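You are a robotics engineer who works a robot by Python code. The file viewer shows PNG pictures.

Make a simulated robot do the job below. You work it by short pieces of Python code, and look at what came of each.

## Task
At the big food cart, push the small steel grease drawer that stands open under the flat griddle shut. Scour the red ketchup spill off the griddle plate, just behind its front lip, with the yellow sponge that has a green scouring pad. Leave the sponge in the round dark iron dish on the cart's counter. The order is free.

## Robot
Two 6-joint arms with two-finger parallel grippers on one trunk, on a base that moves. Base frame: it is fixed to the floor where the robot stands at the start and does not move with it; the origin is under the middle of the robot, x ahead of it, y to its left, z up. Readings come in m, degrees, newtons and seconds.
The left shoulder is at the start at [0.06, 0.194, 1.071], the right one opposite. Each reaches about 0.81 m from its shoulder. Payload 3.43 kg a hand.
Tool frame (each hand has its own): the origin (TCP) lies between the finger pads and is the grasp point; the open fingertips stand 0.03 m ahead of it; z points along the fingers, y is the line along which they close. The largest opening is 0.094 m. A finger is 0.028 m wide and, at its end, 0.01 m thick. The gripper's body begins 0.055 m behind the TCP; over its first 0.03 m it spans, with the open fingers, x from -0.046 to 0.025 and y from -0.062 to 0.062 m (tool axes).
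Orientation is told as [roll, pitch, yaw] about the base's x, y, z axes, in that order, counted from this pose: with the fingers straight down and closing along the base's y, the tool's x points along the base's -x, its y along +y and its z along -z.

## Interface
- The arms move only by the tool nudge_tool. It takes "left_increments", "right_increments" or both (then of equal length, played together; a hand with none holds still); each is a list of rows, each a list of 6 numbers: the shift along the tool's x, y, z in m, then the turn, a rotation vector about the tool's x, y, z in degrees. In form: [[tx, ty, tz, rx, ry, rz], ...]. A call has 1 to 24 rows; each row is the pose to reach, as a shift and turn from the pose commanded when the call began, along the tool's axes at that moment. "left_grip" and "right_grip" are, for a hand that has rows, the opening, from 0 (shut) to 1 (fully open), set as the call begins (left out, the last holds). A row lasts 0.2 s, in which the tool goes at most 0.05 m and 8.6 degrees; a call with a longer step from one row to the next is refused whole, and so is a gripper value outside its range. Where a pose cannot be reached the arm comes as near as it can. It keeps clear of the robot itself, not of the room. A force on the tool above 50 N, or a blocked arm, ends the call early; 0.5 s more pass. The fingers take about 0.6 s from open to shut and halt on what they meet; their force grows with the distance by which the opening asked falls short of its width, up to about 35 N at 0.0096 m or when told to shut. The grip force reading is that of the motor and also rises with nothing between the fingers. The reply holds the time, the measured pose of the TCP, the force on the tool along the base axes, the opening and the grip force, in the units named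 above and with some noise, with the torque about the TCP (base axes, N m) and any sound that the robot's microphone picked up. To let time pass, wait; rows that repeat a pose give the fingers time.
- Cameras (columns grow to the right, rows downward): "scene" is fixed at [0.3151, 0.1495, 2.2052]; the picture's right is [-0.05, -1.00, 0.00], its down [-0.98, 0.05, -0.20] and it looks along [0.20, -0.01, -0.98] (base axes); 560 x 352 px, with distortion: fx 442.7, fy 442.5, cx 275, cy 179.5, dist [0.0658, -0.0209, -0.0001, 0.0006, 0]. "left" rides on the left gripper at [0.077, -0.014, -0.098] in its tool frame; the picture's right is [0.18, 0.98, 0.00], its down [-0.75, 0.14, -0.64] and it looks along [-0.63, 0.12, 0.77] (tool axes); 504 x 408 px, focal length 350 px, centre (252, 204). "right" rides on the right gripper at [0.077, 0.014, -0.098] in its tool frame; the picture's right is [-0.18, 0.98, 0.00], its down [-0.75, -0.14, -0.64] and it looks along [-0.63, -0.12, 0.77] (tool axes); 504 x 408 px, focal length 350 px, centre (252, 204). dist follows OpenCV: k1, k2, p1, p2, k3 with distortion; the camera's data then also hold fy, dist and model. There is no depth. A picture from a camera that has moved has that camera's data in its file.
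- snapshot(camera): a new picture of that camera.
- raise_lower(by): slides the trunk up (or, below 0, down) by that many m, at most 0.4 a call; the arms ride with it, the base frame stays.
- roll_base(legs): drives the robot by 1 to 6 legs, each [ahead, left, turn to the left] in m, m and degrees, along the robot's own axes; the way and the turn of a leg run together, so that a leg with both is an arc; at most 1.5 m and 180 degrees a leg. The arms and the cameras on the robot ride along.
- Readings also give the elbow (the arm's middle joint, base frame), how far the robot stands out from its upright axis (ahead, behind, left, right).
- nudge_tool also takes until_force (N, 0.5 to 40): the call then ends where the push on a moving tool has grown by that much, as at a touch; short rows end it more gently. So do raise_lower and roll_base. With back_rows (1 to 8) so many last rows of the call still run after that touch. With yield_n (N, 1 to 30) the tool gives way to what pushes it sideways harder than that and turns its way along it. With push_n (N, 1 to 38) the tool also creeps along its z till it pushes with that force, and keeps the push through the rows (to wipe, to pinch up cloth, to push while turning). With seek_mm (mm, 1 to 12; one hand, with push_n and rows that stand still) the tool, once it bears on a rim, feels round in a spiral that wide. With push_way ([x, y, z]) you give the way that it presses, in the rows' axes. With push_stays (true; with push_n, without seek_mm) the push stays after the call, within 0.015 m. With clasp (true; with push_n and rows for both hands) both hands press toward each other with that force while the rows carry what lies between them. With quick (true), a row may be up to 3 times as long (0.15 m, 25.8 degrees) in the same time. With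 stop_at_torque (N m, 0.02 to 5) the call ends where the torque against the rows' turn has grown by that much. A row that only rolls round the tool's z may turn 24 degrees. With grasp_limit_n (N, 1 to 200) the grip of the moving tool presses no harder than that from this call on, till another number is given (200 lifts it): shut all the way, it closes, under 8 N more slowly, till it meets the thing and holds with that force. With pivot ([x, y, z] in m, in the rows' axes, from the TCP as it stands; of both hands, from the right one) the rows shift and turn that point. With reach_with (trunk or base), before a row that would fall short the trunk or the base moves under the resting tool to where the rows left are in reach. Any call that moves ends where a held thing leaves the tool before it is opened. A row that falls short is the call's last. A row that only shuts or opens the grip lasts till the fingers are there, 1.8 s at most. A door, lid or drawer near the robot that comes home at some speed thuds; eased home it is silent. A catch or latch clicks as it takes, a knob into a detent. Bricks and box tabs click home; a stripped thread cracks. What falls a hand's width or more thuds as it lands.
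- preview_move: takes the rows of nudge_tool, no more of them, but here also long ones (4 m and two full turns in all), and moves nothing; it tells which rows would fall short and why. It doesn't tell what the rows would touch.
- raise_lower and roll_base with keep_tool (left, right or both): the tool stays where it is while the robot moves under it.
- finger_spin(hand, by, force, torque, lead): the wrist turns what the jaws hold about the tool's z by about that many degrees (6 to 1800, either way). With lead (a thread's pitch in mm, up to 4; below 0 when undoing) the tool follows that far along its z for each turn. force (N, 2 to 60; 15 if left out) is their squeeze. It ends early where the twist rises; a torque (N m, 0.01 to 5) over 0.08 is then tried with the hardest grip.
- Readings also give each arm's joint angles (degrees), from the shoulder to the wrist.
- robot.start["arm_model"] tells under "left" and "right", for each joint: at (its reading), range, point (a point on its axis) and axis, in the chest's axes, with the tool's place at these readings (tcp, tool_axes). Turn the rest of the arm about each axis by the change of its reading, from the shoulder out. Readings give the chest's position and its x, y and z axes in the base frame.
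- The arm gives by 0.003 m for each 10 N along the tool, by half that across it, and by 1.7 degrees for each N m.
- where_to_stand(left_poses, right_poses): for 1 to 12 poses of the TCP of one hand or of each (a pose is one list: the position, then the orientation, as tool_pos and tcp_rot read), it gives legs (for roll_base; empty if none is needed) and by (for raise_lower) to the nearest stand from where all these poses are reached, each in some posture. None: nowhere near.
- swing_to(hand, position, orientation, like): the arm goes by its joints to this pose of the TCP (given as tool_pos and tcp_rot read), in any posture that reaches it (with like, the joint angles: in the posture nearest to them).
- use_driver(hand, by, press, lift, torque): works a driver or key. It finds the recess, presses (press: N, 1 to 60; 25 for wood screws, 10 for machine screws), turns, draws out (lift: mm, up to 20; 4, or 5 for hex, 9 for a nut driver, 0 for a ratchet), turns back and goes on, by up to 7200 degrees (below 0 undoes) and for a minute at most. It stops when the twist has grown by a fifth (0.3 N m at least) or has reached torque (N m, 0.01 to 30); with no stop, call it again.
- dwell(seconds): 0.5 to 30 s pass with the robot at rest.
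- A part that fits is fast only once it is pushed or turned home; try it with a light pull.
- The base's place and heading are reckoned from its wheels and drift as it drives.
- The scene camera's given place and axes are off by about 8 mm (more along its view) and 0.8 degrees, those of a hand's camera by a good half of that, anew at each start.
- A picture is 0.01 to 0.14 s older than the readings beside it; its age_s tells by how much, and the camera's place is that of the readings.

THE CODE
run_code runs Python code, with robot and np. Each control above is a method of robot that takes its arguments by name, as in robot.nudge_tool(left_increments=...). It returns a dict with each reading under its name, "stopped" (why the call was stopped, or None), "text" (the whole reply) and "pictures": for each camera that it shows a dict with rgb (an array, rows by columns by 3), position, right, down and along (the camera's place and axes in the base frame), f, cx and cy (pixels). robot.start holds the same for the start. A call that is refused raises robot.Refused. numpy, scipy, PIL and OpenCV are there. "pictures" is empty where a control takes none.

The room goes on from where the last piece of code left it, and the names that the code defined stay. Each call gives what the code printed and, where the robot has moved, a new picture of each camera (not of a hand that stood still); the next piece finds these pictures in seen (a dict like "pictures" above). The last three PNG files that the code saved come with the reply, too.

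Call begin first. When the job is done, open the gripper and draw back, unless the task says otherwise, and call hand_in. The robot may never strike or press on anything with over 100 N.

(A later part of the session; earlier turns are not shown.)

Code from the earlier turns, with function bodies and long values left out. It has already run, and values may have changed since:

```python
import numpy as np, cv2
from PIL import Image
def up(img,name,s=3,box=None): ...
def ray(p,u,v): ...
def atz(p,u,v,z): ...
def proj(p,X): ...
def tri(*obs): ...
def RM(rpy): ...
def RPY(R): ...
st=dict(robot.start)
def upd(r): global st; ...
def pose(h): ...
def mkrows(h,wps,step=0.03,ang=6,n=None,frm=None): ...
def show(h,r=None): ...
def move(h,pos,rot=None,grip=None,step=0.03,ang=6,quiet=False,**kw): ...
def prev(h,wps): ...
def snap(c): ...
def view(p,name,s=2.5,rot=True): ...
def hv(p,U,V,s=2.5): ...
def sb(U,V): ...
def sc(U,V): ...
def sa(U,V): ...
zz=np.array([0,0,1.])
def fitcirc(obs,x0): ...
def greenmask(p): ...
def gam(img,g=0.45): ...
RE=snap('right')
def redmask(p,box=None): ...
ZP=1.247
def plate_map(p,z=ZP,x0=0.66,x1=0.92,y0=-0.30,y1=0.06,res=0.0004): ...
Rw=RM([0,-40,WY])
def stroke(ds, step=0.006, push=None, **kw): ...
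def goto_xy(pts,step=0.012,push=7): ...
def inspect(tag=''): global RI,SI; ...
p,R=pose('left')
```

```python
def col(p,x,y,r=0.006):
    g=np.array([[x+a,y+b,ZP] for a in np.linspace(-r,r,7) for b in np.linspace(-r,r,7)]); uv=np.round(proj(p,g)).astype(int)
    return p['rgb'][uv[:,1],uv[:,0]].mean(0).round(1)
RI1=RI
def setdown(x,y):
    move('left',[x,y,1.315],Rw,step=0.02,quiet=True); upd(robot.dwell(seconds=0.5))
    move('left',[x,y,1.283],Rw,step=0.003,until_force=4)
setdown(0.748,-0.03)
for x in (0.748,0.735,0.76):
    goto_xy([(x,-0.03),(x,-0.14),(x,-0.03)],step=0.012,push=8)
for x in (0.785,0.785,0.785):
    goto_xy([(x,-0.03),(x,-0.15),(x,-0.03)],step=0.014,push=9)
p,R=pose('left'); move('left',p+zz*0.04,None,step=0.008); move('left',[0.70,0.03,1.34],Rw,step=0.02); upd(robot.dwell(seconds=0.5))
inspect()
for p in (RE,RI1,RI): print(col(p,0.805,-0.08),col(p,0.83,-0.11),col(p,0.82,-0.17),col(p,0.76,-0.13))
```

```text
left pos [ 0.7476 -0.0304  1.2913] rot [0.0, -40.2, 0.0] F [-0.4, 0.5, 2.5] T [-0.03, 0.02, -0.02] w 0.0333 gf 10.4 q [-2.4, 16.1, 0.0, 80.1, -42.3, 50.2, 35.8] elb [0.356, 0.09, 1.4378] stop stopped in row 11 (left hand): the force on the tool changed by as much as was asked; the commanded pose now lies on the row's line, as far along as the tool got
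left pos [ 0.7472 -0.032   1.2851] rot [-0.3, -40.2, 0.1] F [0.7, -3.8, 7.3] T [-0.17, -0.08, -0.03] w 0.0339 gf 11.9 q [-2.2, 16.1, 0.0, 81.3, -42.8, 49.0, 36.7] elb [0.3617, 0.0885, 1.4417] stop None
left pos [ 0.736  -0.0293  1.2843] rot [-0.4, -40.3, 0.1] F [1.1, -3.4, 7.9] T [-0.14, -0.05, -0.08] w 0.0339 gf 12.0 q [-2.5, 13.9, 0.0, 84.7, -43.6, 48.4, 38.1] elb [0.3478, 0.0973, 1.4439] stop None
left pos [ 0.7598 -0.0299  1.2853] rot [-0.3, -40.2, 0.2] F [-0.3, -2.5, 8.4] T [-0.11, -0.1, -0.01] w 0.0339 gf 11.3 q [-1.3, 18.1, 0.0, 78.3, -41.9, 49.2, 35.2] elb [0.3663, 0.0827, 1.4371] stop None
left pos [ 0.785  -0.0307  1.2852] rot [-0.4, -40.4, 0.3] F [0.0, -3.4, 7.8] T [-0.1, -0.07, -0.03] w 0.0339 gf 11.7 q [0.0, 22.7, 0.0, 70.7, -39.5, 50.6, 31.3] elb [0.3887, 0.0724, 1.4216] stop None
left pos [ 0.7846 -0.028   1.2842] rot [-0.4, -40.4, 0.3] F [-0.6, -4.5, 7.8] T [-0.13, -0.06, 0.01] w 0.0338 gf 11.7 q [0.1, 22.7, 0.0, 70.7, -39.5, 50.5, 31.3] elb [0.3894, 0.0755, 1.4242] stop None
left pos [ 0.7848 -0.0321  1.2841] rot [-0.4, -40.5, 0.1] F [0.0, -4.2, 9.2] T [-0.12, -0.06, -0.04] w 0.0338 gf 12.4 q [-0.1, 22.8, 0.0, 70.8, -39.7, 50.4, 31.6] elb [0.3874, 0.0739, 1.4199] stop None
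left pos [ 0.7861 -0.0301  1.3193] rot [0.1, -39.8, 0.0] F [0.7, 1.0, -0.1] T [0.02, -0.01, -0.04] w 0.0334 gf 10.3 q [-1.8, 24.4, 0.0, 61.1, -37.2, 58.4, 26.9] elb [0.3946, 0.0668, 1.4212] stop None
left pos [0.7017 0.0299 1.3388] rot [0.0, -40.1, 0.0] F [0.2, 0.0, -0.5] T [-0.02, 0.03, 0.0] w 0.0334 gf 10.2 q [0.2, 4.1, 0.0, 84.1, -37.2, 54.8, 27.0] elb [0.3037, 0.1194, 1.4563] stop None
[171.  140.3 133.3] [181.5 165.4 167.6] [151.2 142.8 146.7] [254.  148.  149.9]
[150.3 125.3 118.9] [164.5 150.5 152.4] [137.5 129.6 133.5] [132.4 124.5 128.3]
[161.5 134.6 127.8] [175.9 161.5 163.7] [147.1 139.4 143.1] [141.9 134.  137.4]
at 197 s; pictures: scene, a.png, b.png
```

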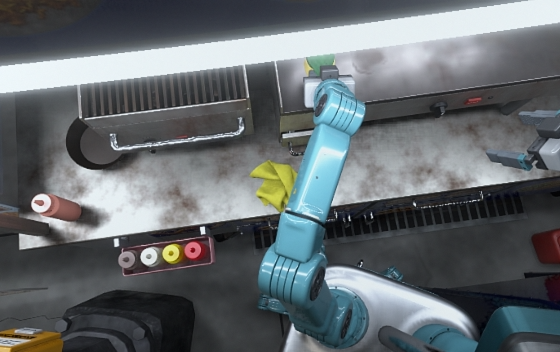

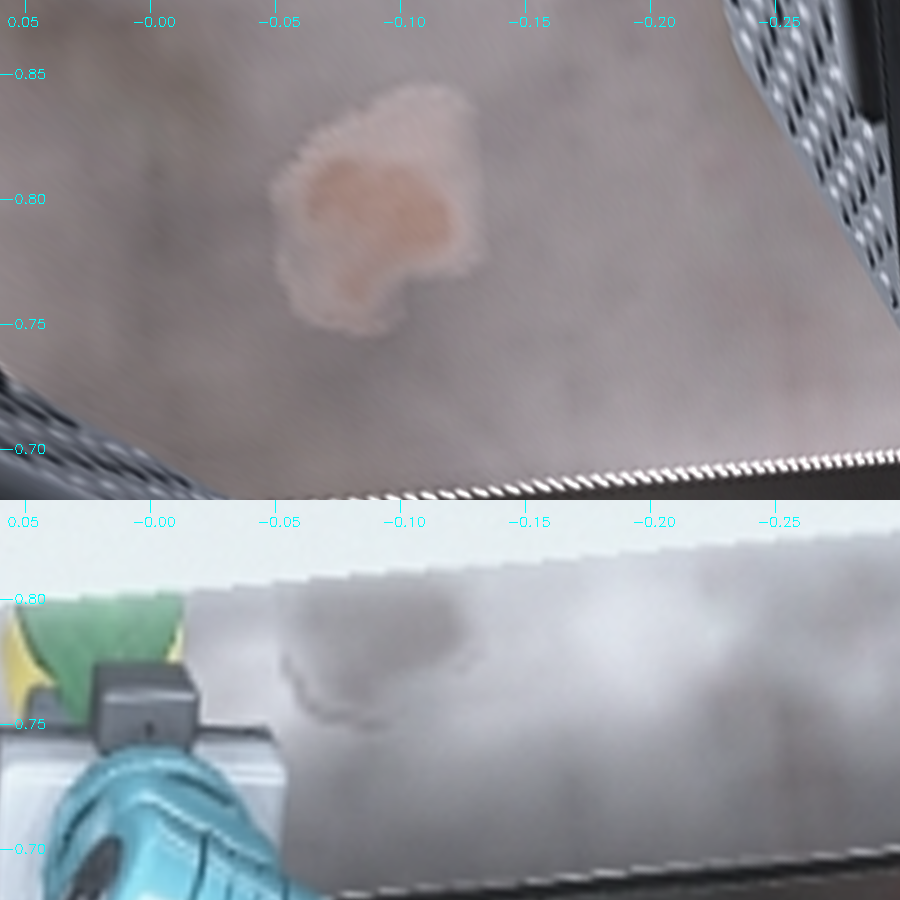

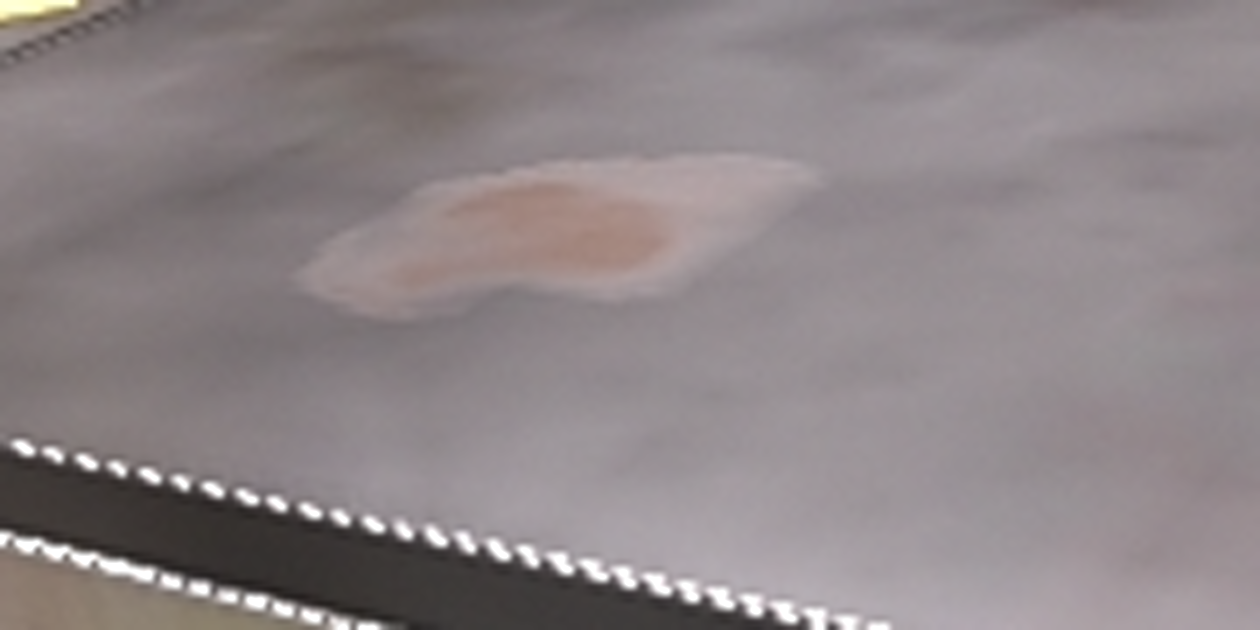

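```python
setdown(0.74,-0.02)
for x in (0.74,0.755,0.77,0.75):
    goto_xy([(x,-0.20)],step=0.012,push=8)
    goto_xy([(x,-0.02)],step=0.012,push=8)
p,R=pose('left'); move('left',p+zz*0.02,None,step=0.005,quiet=True); LA=snap('left')
move('left',[0.70,-0.04,1.33],Rw,step=0.02); LB=snap('left')
move('left',[0.70,-0.21,1.33],Rw,step=0.02); LC=snap('left')
move('left',[0.56,0.08,1.36],RM([0,-40,-15]),step=0.02); upd(robot.dwell(seconds=0.5))
inspect()
Image.fromarray(np.hstack([cv2.resize(np.ascontiguousarray(q['rgb'][::-1,::-1][110:]),None,fx=1.4,fy=1.4,interpolation=cv2.INTER_CUBIC) for q in (LA,LB,LC)])).save('c.png')
```

```text
left pos [ 0.7395 -0.0209  1.2911] rot [-0.1, -40.2, 0.0] F [-0.7, -0.6, 2.4] T [0.02, -0.02, 0.01] w 0.0333 gf 10.9 q [-1.8, 13.7, 0.0, 83.2, -42.6, 49.4, 36.1] elb [0.3477, 0.0941, 1.4467] stop stopped in row 10 (left hand): the force on the tool changed by as much as was asked; the commanded pose now lies on the row's line, as far along as the tool got
left pos [ 0.7394 -0.1965  1.2843] rot [0.3, -40.6, 0.0] F [0.4, 3.6, 8.3] T [0.11, -0.04, 0.04] w 0.0337 gf 11.6 q [-19.6, 34.0, 0.0, 64.2, -49.9, 61.3, 52.2] elb [0.3929, -0.013, 1.4117] stop None
left pos [ 0.74   -0.0254  1.2848] rot [-0.4, -40.6, 0.1] F [0.0, -4.0, 7.6] T [-0.15, -0.07, -0.01] w 0.0337 gf 11.5 q [-1.7, 14.1, 0.0, 84.2, -43.3, 47.7, 37.3] elb [0.3493, 0.0948, 1.4424] stop None
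left pos [ 0.7554 -0.1949  1.2844] rot [0.3, -40.5, 0.1] F [1.0, 2.8, 6.5] T [0.1, -0.06, -0.01] w 0.0337 gf 11.6 q [-18.2, 36.6, 0.0, 59.2, -48.6, 61.8, 49.2] elb [0.4067, -0.0207, 1.4057] stop None
left pos [ 0.757  -0.0251  1.2861] rot [-0.5, -40.7, 0.2] F [0.6, -2.8, 8.6] T [-0.12, -0.11, -0.02] w 0.0337 gf 11.5 q [-0.8, 16.9, 0.0, 79.8, -41.9, 48.3, 35.1] elb [0.3607, 0.0851, 1.4358] stop None
left pos [ 0.7691 -0.1944  1.2852] rot [0.4, -40.6, 0.0] F [-0.2, 3.4, 7.7] T [0.09, -0.06, 0.03] w 0.0337 gf 11.4 q [-17.2, 39.5, 0.0, 53.7, -47.3, 62.8, 46.1] elb [0.4162, -0.0245, 1.3943] stop None
left pos [ 0.772  -0.0261  1.2837] rot [-0.4, -40.5, 0.2] F [-1.1, -3.8, 9.0] T [-0.15, -0.07, -0.03] w 0.0337 gf 12.2 q [-0.1, 19.8, 0.0, 75.3, -40.5, 49.2, 32.9] elb [0.3755, 0.083, 1.431] stop None
left pos [ 0.751  -0.1949  1.2841] rot [0.3, -40.5, -0.1] F [0.2, 3.4, 8.2] T [0.1, -0.09, 0.01] w 0.0337 gf 11.9 q [-18.6, 35.5, 0.0, 61.3, -49.1, 61.4, 50.3] elb [0.4048, -0.0173, 1.408] stop None
left pos [ 0.7498 -0.0246  1.2853] rot [-0.3, -40.6, 0.0] F [-0.3, -2.6, 7.7] T [-0.09, -0.09, -0.01] w 0.0337 gf 11.2 q [-1.1, 15.6, 0.0, 81.8, -42.6, 48.0, 36.0] elb [0.3608, 0.0928, 1.4387] stop None
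left pos [ 0.6997 -0.0376  1.3277] rot [0.2, -39.6, -0.1] F [0.6, 0.3, -0.9] T [-0.01, -0.04, -0.02] w 0.0332 gf 9.3 q [-8.6, 9.2, 0.0, 84.2, -43.7, 57.0, 39.1] elb [0.3237, 0.1003, 1.4544] stop None
left pos [ 0.697  -0.2113  1.3322] rot [-0.5, -40.1, 0.3] F [-1.0, -0.2, 0.0] T [0.04, 0.02, -0.03] w 0.0332 gf 9.8 q [-25.8, 30.5, 0.0, 62.8, -48.7, 69.0, 52.6] elb [0.3746, -0.0111, 1.4279] stop None
left pos [0.5628 0.0786 1.3619] rot [0.0, -40.1, -14.9] F [-0.2, 0.4, 0.0] T [0.0, 0.01, 0.01] w 0.0332 gf 10.2 q [5.5, -22.3, 0.0, 102.7, -19.5, 56.9, -0.9] elb [0.1625, 0.1706, 1.4509] stop None
at 248 s; pictures: scene, left, a.png, b.png
```

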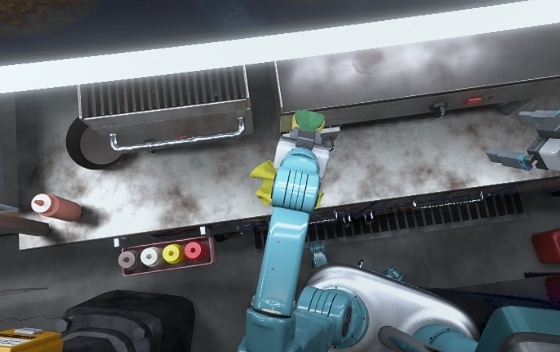

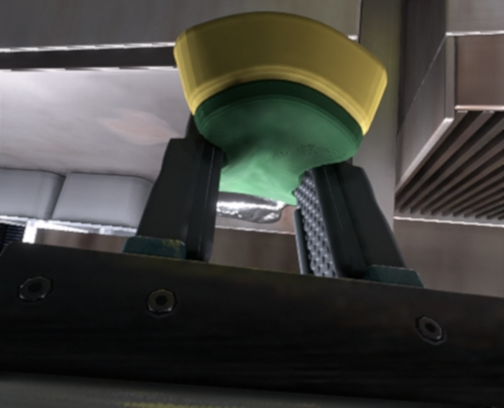

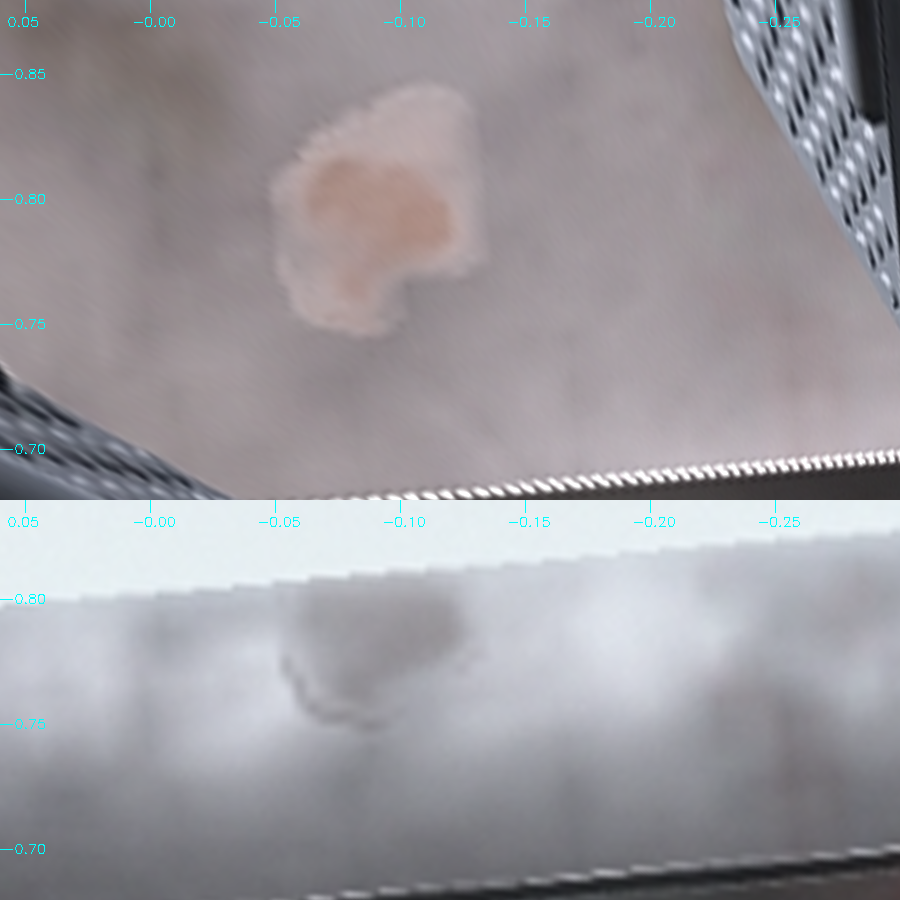

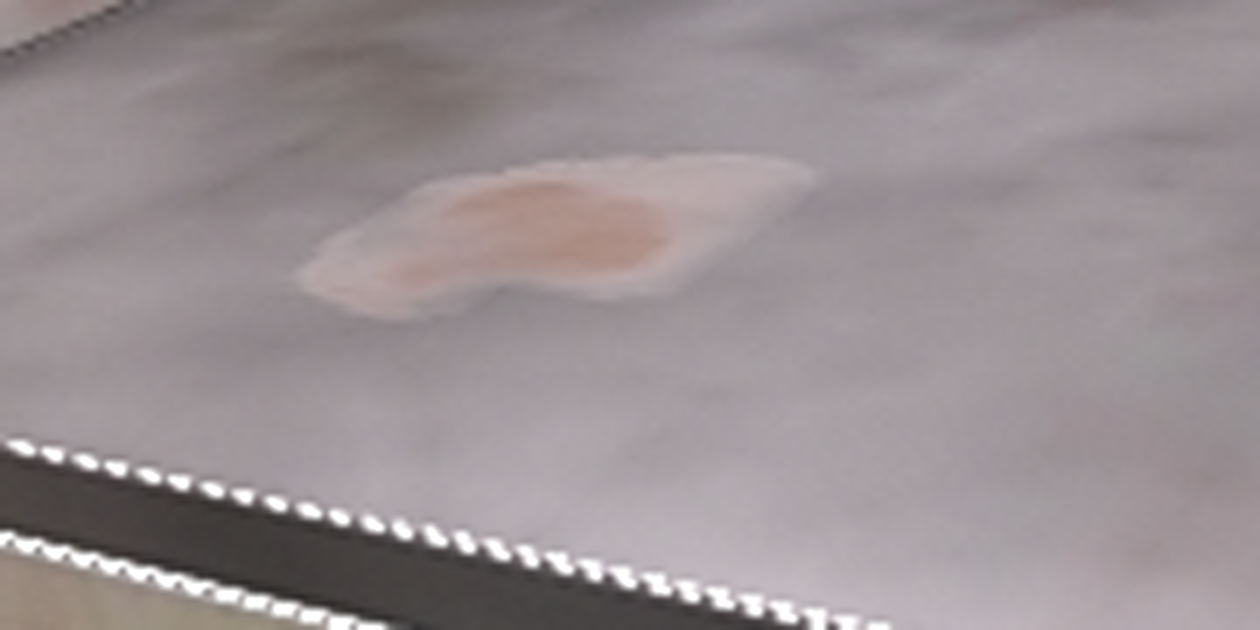

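View /workdir/runs/start0/c.png

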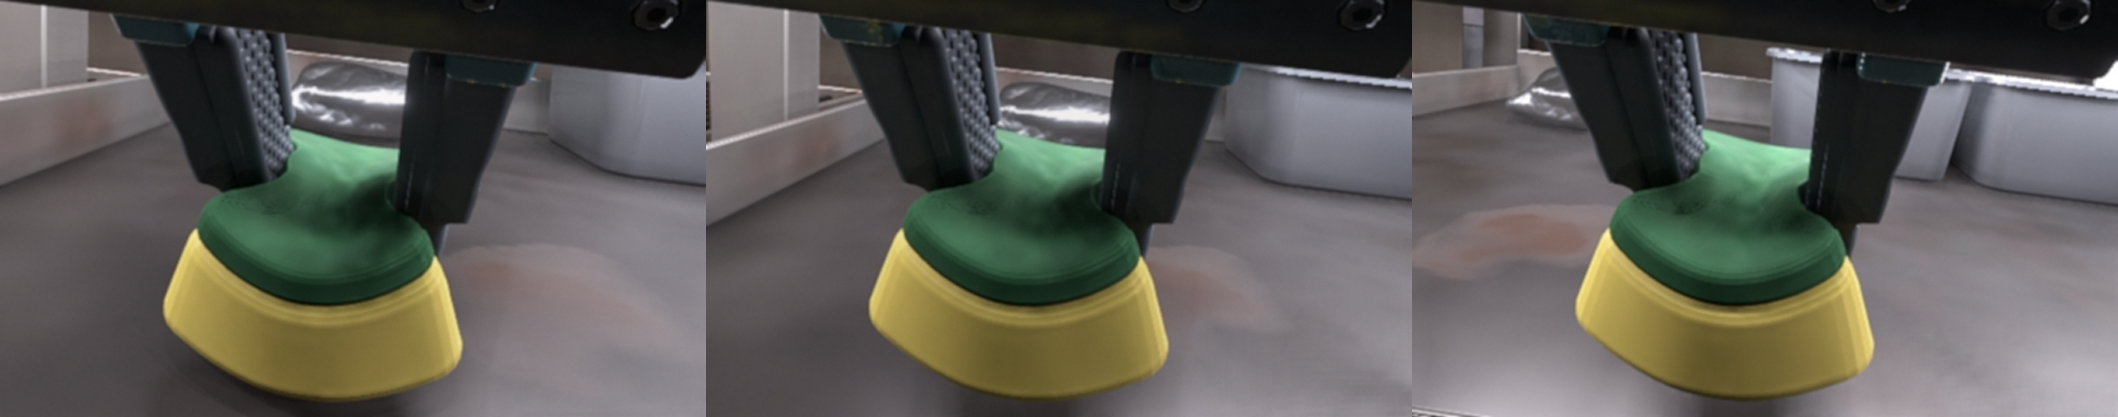

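```python
S=snap('scene'); up(gam(S['rgb']),'a.png',5,(40,200,360,352))
for uv in [(118,290),(190,298),(196,305),(198,350),(222,238),(230,235)]: print(uv,atz(S,*uv,0.0),atz(S,*uv,0.1))
Rd=[0,-38,5]
r=robot.where_to_stand(left_poses=[[0.698,0.657,0.975]+Rd,[0.698,0.657,1.06]+Rd,[0.58,0.62,1.08]+Rd]); print(r['text'])
```

```text
(118, 290) [0.2628 0.9049 0.    ] [0.2651 0.8707 0.1   ]
(190, 298) [0.2059 0.5628 0.    ] [0.2109 0.5441 0.1   ]
(196, 305) [0.1722 0.5345 0.    ] [0.1787 0.5171 0.1   ]
(198, 350) [-0.0291  0.5269  0.    ] [-0.0135  0.5098  0.1   ]
(222, 238) [0.4828 0.4032 0.    ] [0.4752 0.3917 0.1   ]
(230, 235) [0.4954 0.3634 0.    ] [0.4873 0.3537 0.1   ]
legs: [[-0.075, 0.225, 0.0]]
by: 0.0
at 252 s; pictures: scene, a.png
```

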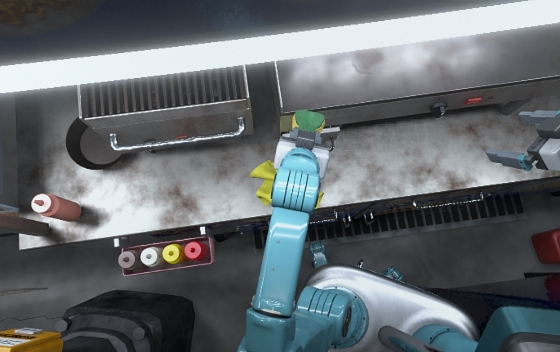

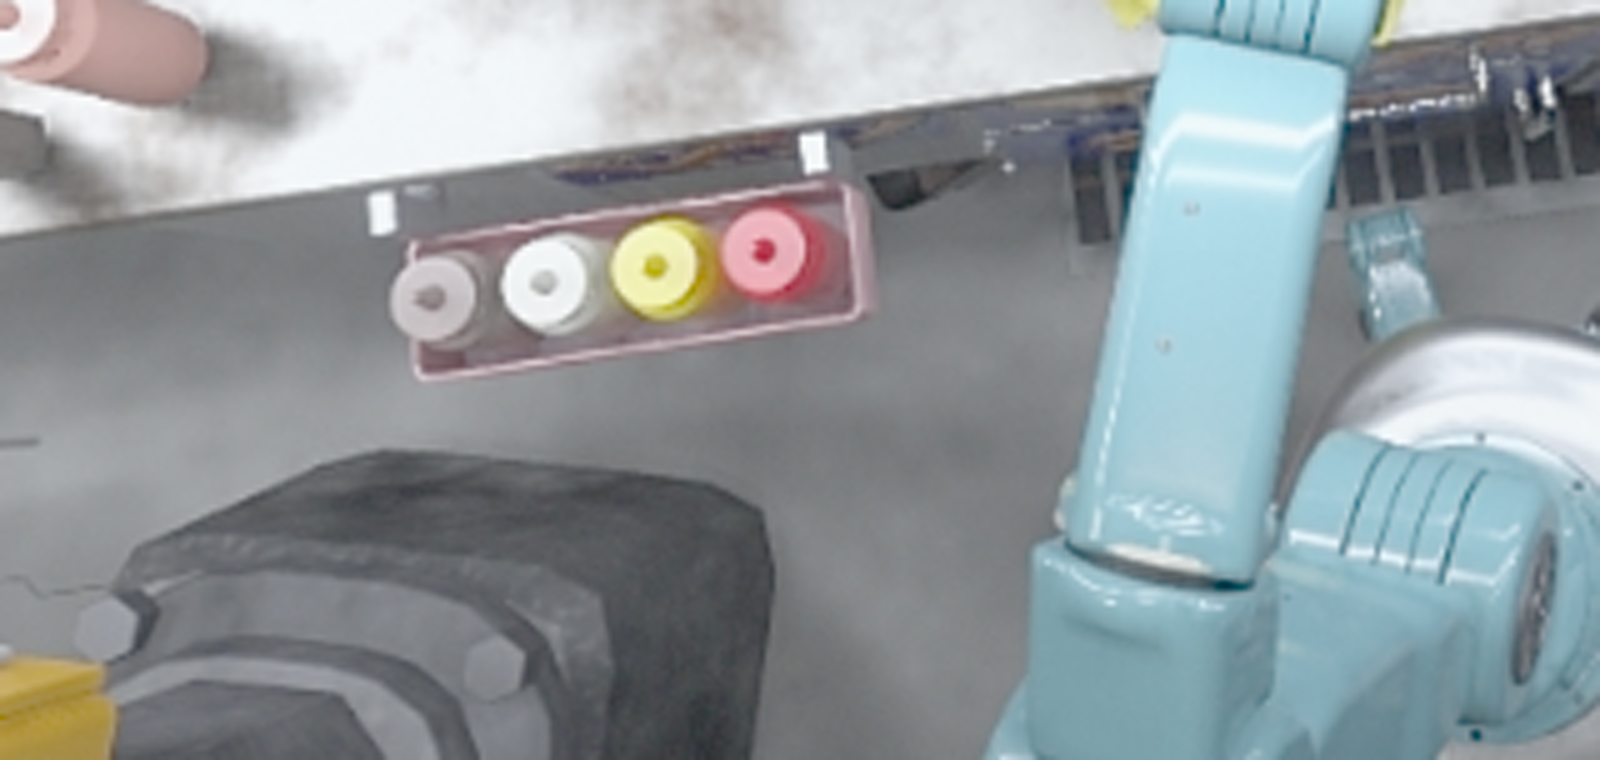

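```python
move('left',[0.52,0.06,1.36],RM([0,-40,-10]),step=0.02)
move('right',[0.44,-0.33,1.33],[0,-30,10])
x,y,h=st['robot x, y, heading']; h=np.radians(h); d=np.array([0.068-x,0.118-y])
leg=[float(d[0]*np.cos(h)+d[1]*np.sin(h)),float(-d[0]*np.sin(h)+d[1]*np.cos(h)),0]; print(leg)
r=upd(robot.roll_base(legs=[leg])); print(r['text'])
Rd=RM([0,-38,5])
prev('left',[([0.50,0.48,1.25],RM([0,-40,10])),([0.56,0.60,1.10],Rd),([0.62,0.645,1.04],Rd),([0.698,0.657,1.03],Rd),([0.698,0.657,0.97],Rd)])
```

```text
left pos [0.5212 0.0621 1.3596] rot [0.0, -39.8, -10.0] F [0.2, 0.0, -0.5] T [0.0, -0.01, 0.02] w 0.0332 gf 9.7 q [-8.0, -28.3, 0.0, 110.0, -32.5, 62.3, 19.0] elb [0.143, 0.1997, 1.4327] stop None
right pos [ 0.4392 -0.329   1.3293] rot [-0.2, -30.4, 9.9] F [0.3, 0.2, 0.5] T [0.03, -0.01, -0.04] w 0.0937 gf 0.0 q [-35.4, 2.1, 0.0, 98.3, -18.7, 61.1, 4.8] elb [0.065, -0.406, 1.4669] stop None
[-0.09744753745782742, 0.20808572138281212, 0]
clock: 263.8
left_tool_pos: [0.5113, 0.2947, 1.3586]
left_tcp_rot: [-0.1, -39.9, -9.7]
left_contact_force: [-0.1, -0.5, 0.2]
left_ft_torque: [-0.04, 0.03, 0.0]
left_width: 0.0332
left_finger_force: 9.8
left_joint angles: [-7.9, -28.3, 0.0, 110.1, -32.4, 62.3, 18.9]
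left_elbow: [0.1312, 0.4252, 1.4331]
right_tool_pos: [0.4331, -0.0969, 1.3307]
right_tcp_rot: [-0.1, -30.3, 10.5]
right_contact_force: [-0.4, -0.4, 0.3]
right_ft_torque: [-0.03, 0.03, 0.02]
right_width: 0.0937
right_finger_force: 0.0
right_joint angles: [-35.4, 2.1, 0.0, 98.2, -18.7, 61.2, 4.8]
right_elbow: [0.0554, -0.1797, 1.4681]
trunk travel left (down, up): [-0.589, 0.001]
robot x, y, heading: [0.0676, 0.1162, -22.0]
stands out: [0.47, 0.311, 0.376, 0.355]
chest position: [0.0713, 0.1165, 1.16]
chest axes: [[0.9266, -0.3761, -0.0004], [0.3761, 0.9266, -0.0019], [0.0011, 0.0016, 1.0]]
every row is in reach
at 264 s; pictures: scene, right, left
```

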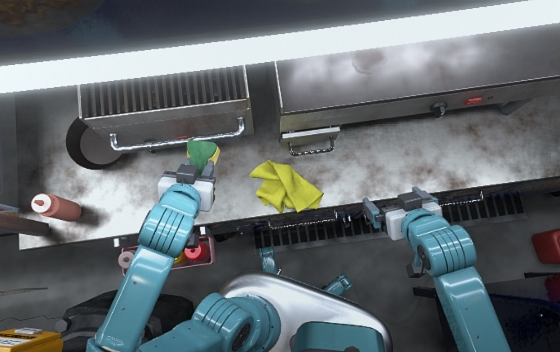

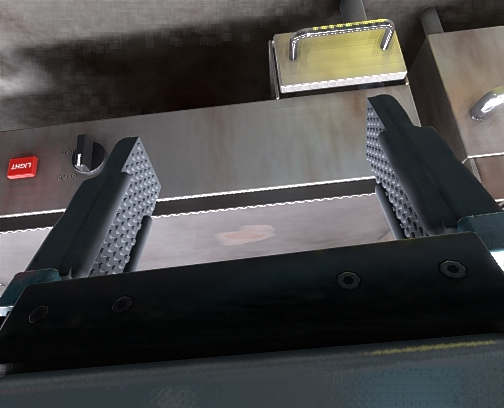

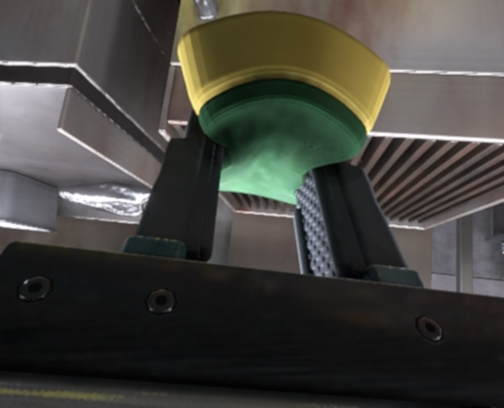

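```python
move('left',[0.51,0.52,1.30],RM([0,-40,5]),step=0.02)
move('left',[0.56,0.625,1.24],Rd,step=0.015); upd(robot.dwell(seconds=0.5)); LD=snap('left')
r=prev('right',[([0.44,0.0,1.25],[0,-25,40]),([0.46,0.16,1.16],[0,-25,65])])
if 'every row' in r['text']:
    move('right',[0.44,0.0,1.25],[0,-25,40]); move('right',[0.46,0.16,1.16],[0,-25,65]); upd(robot.dwell(seconds=0.5))
RG=snap('right'); view(LD,'a.png'); view(RG,'b.png')
```

```text
left pos [0.5081 0.5208 1.3003] rot [-0.2, -40.0, 5.3] F [0.2, 0.3, 0.1] T [0.02, -0.01, 0.01] w 0.0332 gf 10.0 q [65.5, -23.0, 0.0, 105.8, 23.0, 49.9, -52.2] elb [0.1757, 0.31, 1.4787] stop None
left pos [0.5606 0.6239 1.2424] rot [0.4, -38.1, 4.8] F [0.2, -0.3, 0.0] T [-0.01, 0.01, -0.01] w 0.0332 gf 10.1 q [72.9, -1.0, 0.0, 88.5, 28.7, 49.9, -62.5] elb [0.2578, 0.3956, 1.4514] stop None
every row is in reach
right pos [ 0.4428 -0.0011  1.2478] rot [-0.1, -25.1, 40.0] F [-0.2, 0.4, 0.2] T [-0.04, -0.01, 0.01] w 0.0937 gf 0.0 q [-39.3, 13.0, 0.0, 104.0, -6.9, 52.8, -21.2] elb [0.1129, -0.1576, 1.4652] stop None
right pos [0.4548 0.1626 1.1624] rot [0.0, -24.8, 64.9] F [0.3, -0.1, 0.5] T [0.01, -0.02, -0.02] w 0.0937 gf 0.1 q [-51.4, 34.9, 0.0, 97.9, 2.8, 42.8, -37.8] elb [0.2013, -0.0687, 1.4408] stop None
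at 275 s; pictures: scene, right, left, a.png, b.png
```

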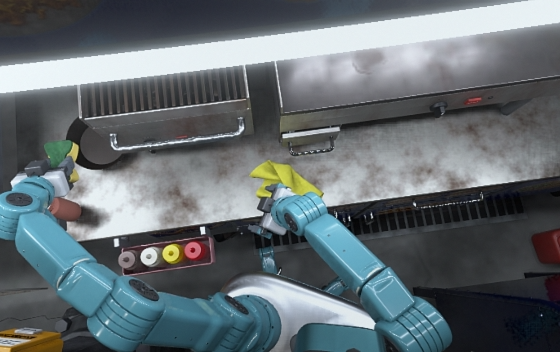

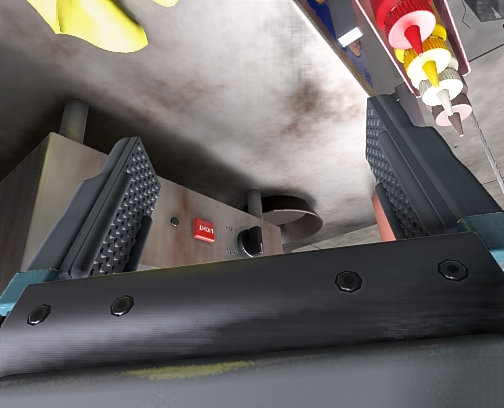

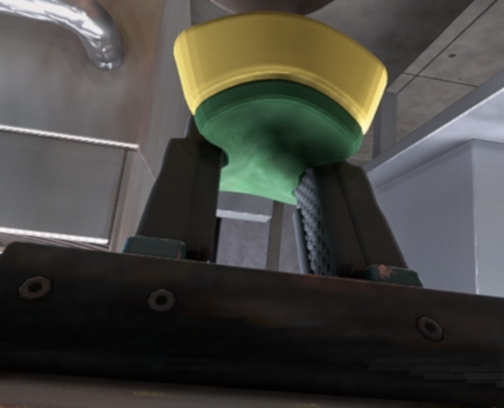

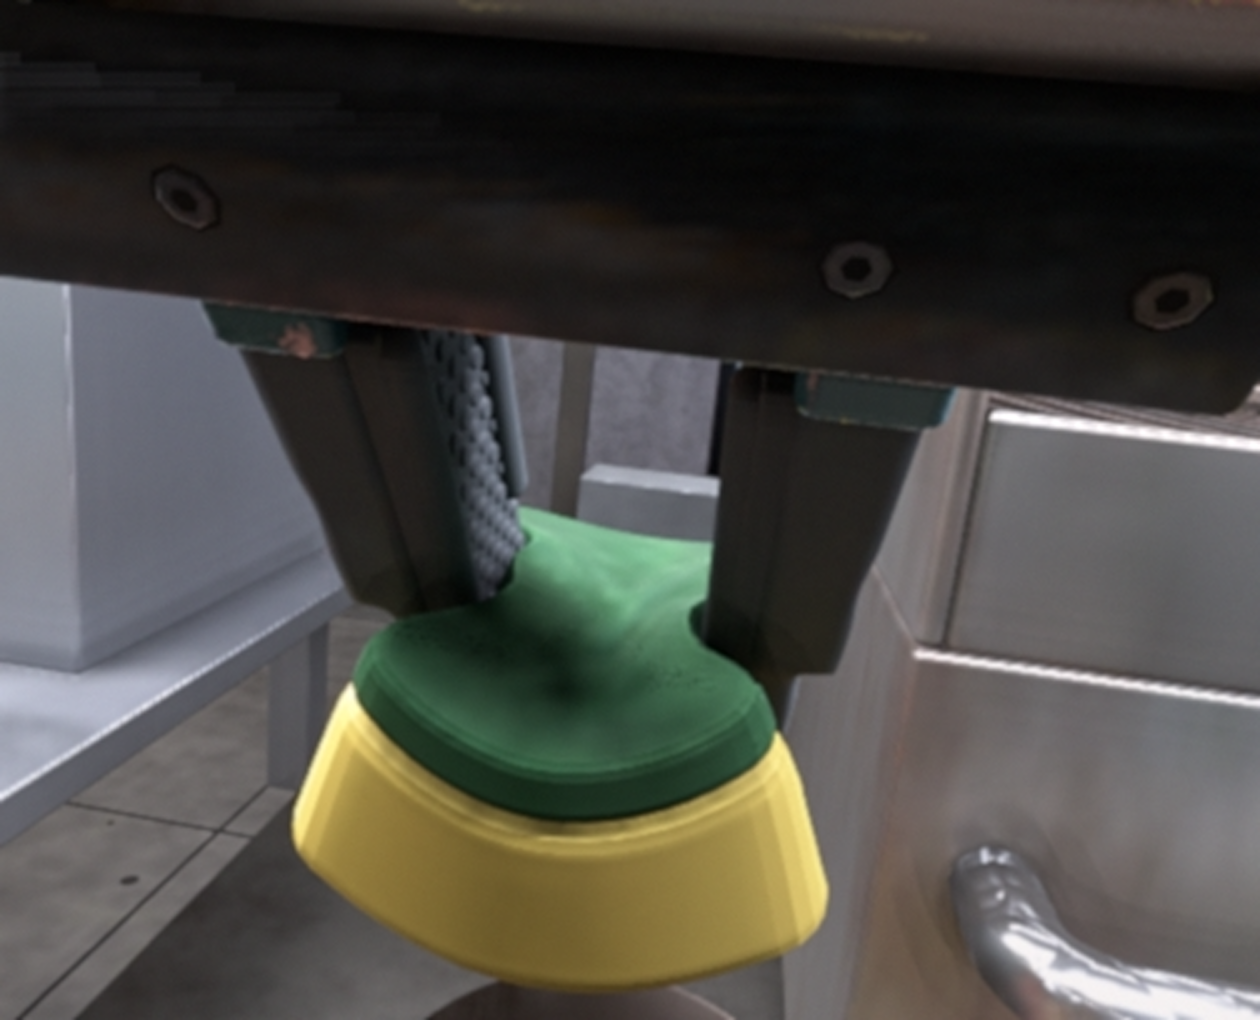

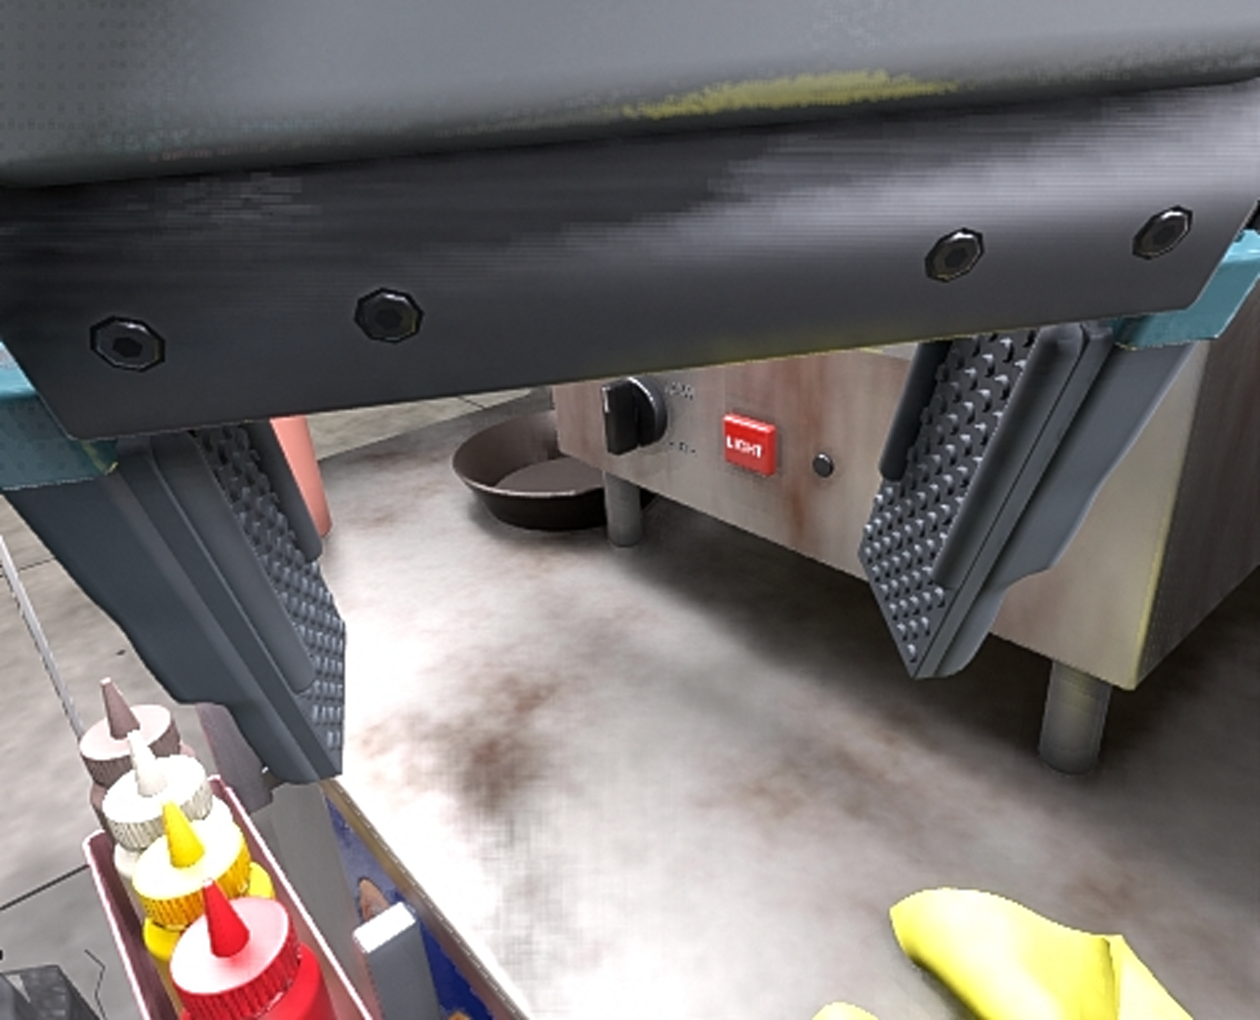

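```python
def overlay(p,name,s=2.5):
    img=cv2.resize(np.ascontiguousarray(p['rgb'][::-1,::-1]),None,fx=s,fy=s,interpolation=cv2.INTER_CUBIC)
    a=np.linspace(0,2*np.pi,48)
    pts=[np.stack([0.711+0.093*np.cos(a),0.648+0.093*np.sin(a),0*a+0.9615],1),np.stack([0.712+0.066*np.cos(a),0.65+0.066*np.sin(a),0*a+0.927],1),np.array([[0.651,0.571,z] for z in np.linspace(1.003,1.25,25)])]
    for X,c in zip(pts,[(0,255,255),(255,0,255),(0,255,0)]):
        for u,v in proj(p,X): cv2.circle(img,(int((503.5-u)*s),int((407.5-v)*s)),2,c,-1)
    Image.fromarray(img).save(name)
move('left',[0.615,0.645,1.14],Rd,step=0.008,until_force=4)
move('left',[0.64,0.652,1.07],Rd,step=0.008,until_force=4)
move('right',[0.45,0.20,1.14],[0,-38,65]); upd(robot.dwell(seconds=0.5))
LE=snap('left'); RH=snap('right'); overlay(LE,'a.png'); overlay(RH,'b.png')
```

```text
left pos [0.6146 0.6453 1.1409] rot [0.4, -38.1, 4.7] F [-0.7, 0.3, 1.2] T [-0.02, 0.01, -0.01] w 0.0332 gf 10.2 q [70.1, 13.8, 0.0, 86.5, 33.3, 37.4, -68.6] elb [0.3051, 0.4455, 1.406] stop None
left pos [0.6406 0.6526 1.0686] rot [-0.2, -38.1, 5.1] F [0.2, -0.3, -0.4] T [-0.04, -0.02, 0.04] w 0.0332 gf 9.9 q [69.4, 23.4, 0.0, 84.9, 39.9, 30.9, -75.9] elb [0.3408, 0.4676, 1.3678] stop None
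right pos [0.4502 0.1974 1.1403] rot [0.1, -37.9, 64.9] F [-0.4, 0.2, -0.8] T [-0.02, 0.01, 0.01] w 0.0937 gf 0.0 q [-51.4, 35.4, 0.0, 107.8, 24.6, 23.6, -57.4] elb [0.2001, -0.0684, 1.444] stop None
at 286 s; pictures: scene, right, left, a.png, b.png
```

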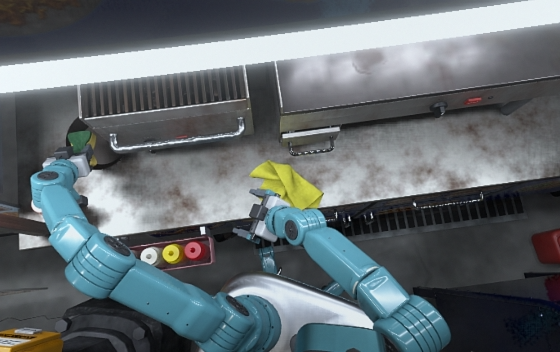

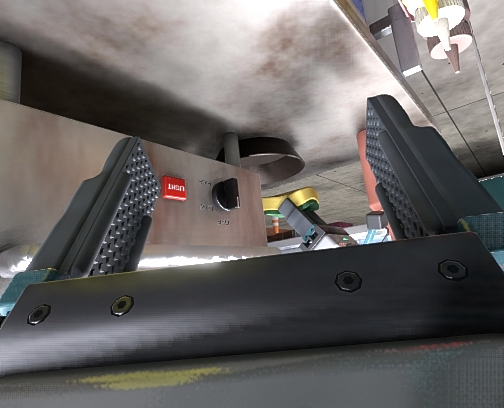

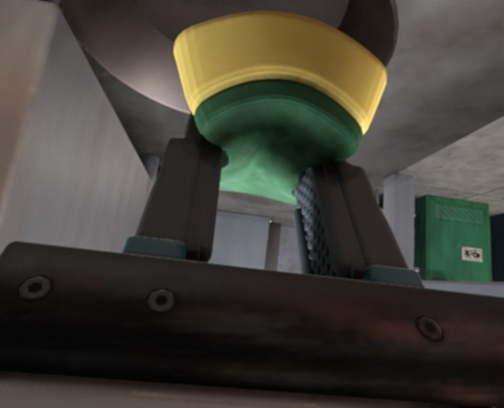

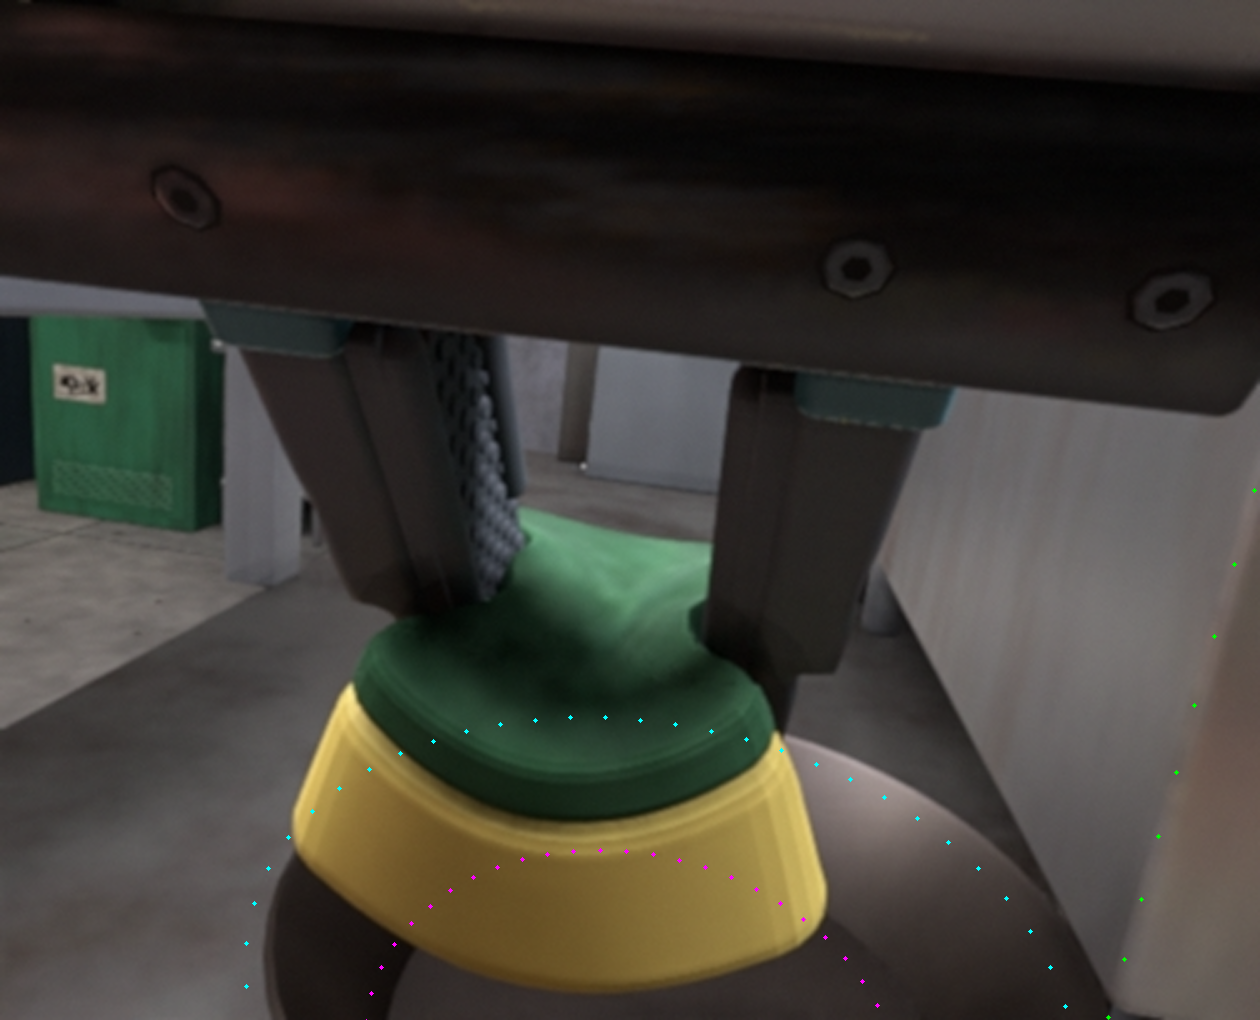

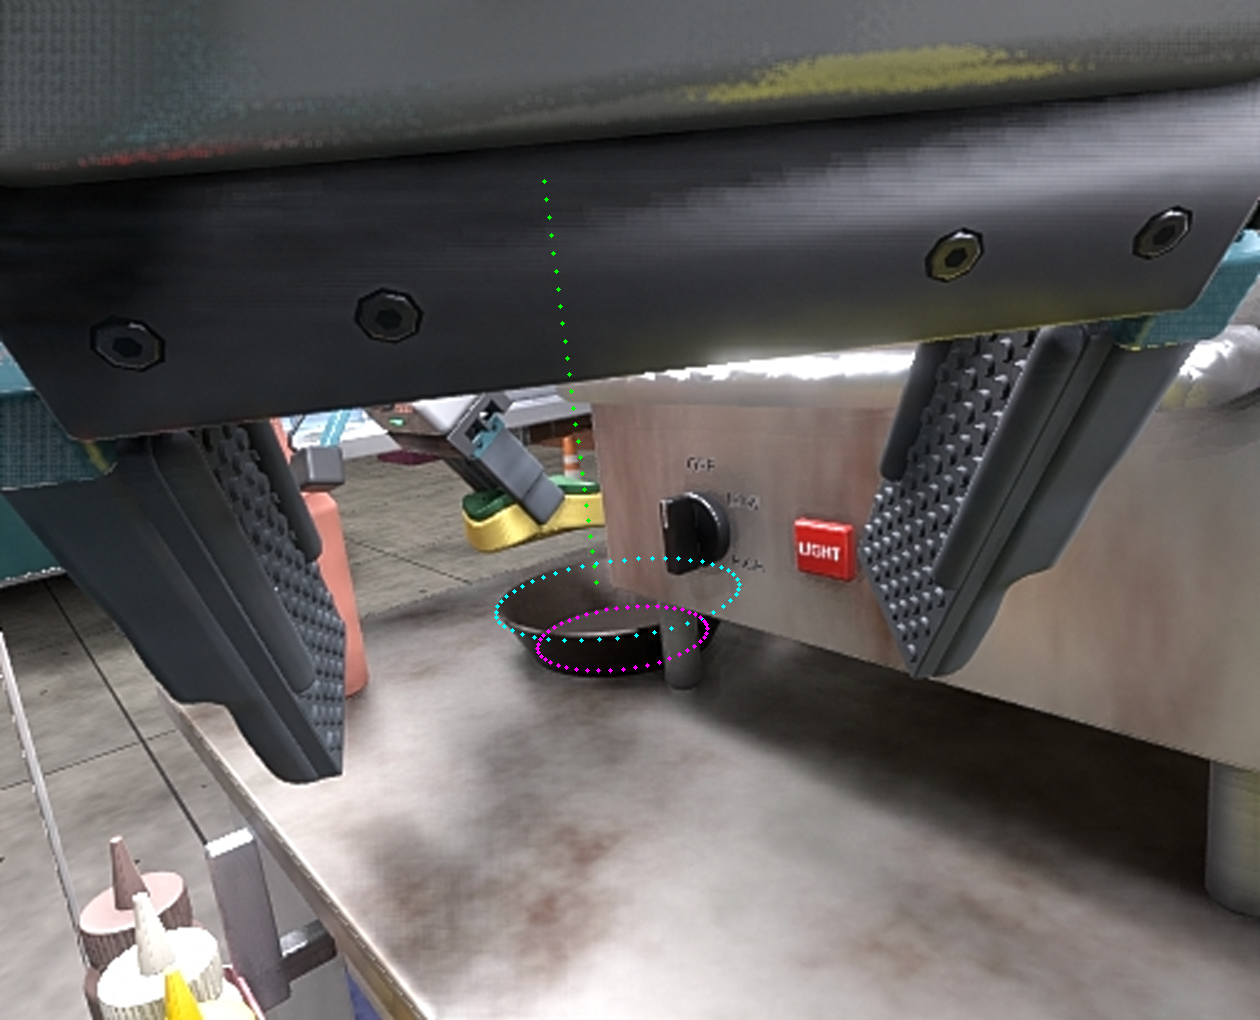

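```python
Rd=RM([0,-39,4])
r=move('left',[0.698,0.654,1.04],Rd,step=0.005,until_force=4)
if r['stopped'] is None:
    upd(robot.dwell(seconds=0.5))
    r=move('left',[0.698,0.653,0.970],Rd,step=0.003,until_force=2.5)
upd(robot.dwell(seconds=0.6)); show('left'); print(st['left_mean force'])
LF=snap('left'); RJ=snap('right'); view(LF,'a.png'); view(RJ,'b.png')
```

```text
left pos [0.6983 0.6528 1.0397] rot [-0.5, -38.5, 4.2] F [-0.1, 0.7, 0.0] T [0.01, 0.01, 0.03] w 0.0332 gf 9.8 q [65.2, 33.8, 0.0, 71.5, 34.0, 31.5, -67.9] elb [0.3771, 0.4828, 1.328] stop None
left pos [0.6984 0.6544 0.9771] rot [0.0, -39.1, 3.9] F [-0.3, -0.9, 1.3] T [-0.04, 0.01, -0.03] w 0.0332 gf 9.6 q [66.3, 40.3, 0.0, 72.3, 44.6, 26.0, -80.4] elb [0.3871, 0.4956, 1.2955] stop stopped in row 24 (left hand): the force on the tool changed by as much as was asked; the commanded pose now lies on the row's line, as far along as the tool got
left pos [0.6985 0.6544 0.9771] rot [0.0, -39.1, 3.9] F [-0.7, -0.7, 1.3] T [-0.04, -0.01, 0.04] w 0.0332 gf 9.9 q [66.3, 40.3, 0.0, 72.3, 44.6, 26.0, -80.4] elb [0.3871, 0.4956, 1.2955] stop None
[-0.01, -0.89, 1.42]
at 296 s; pictures: scene, left, a.png, b.png
```

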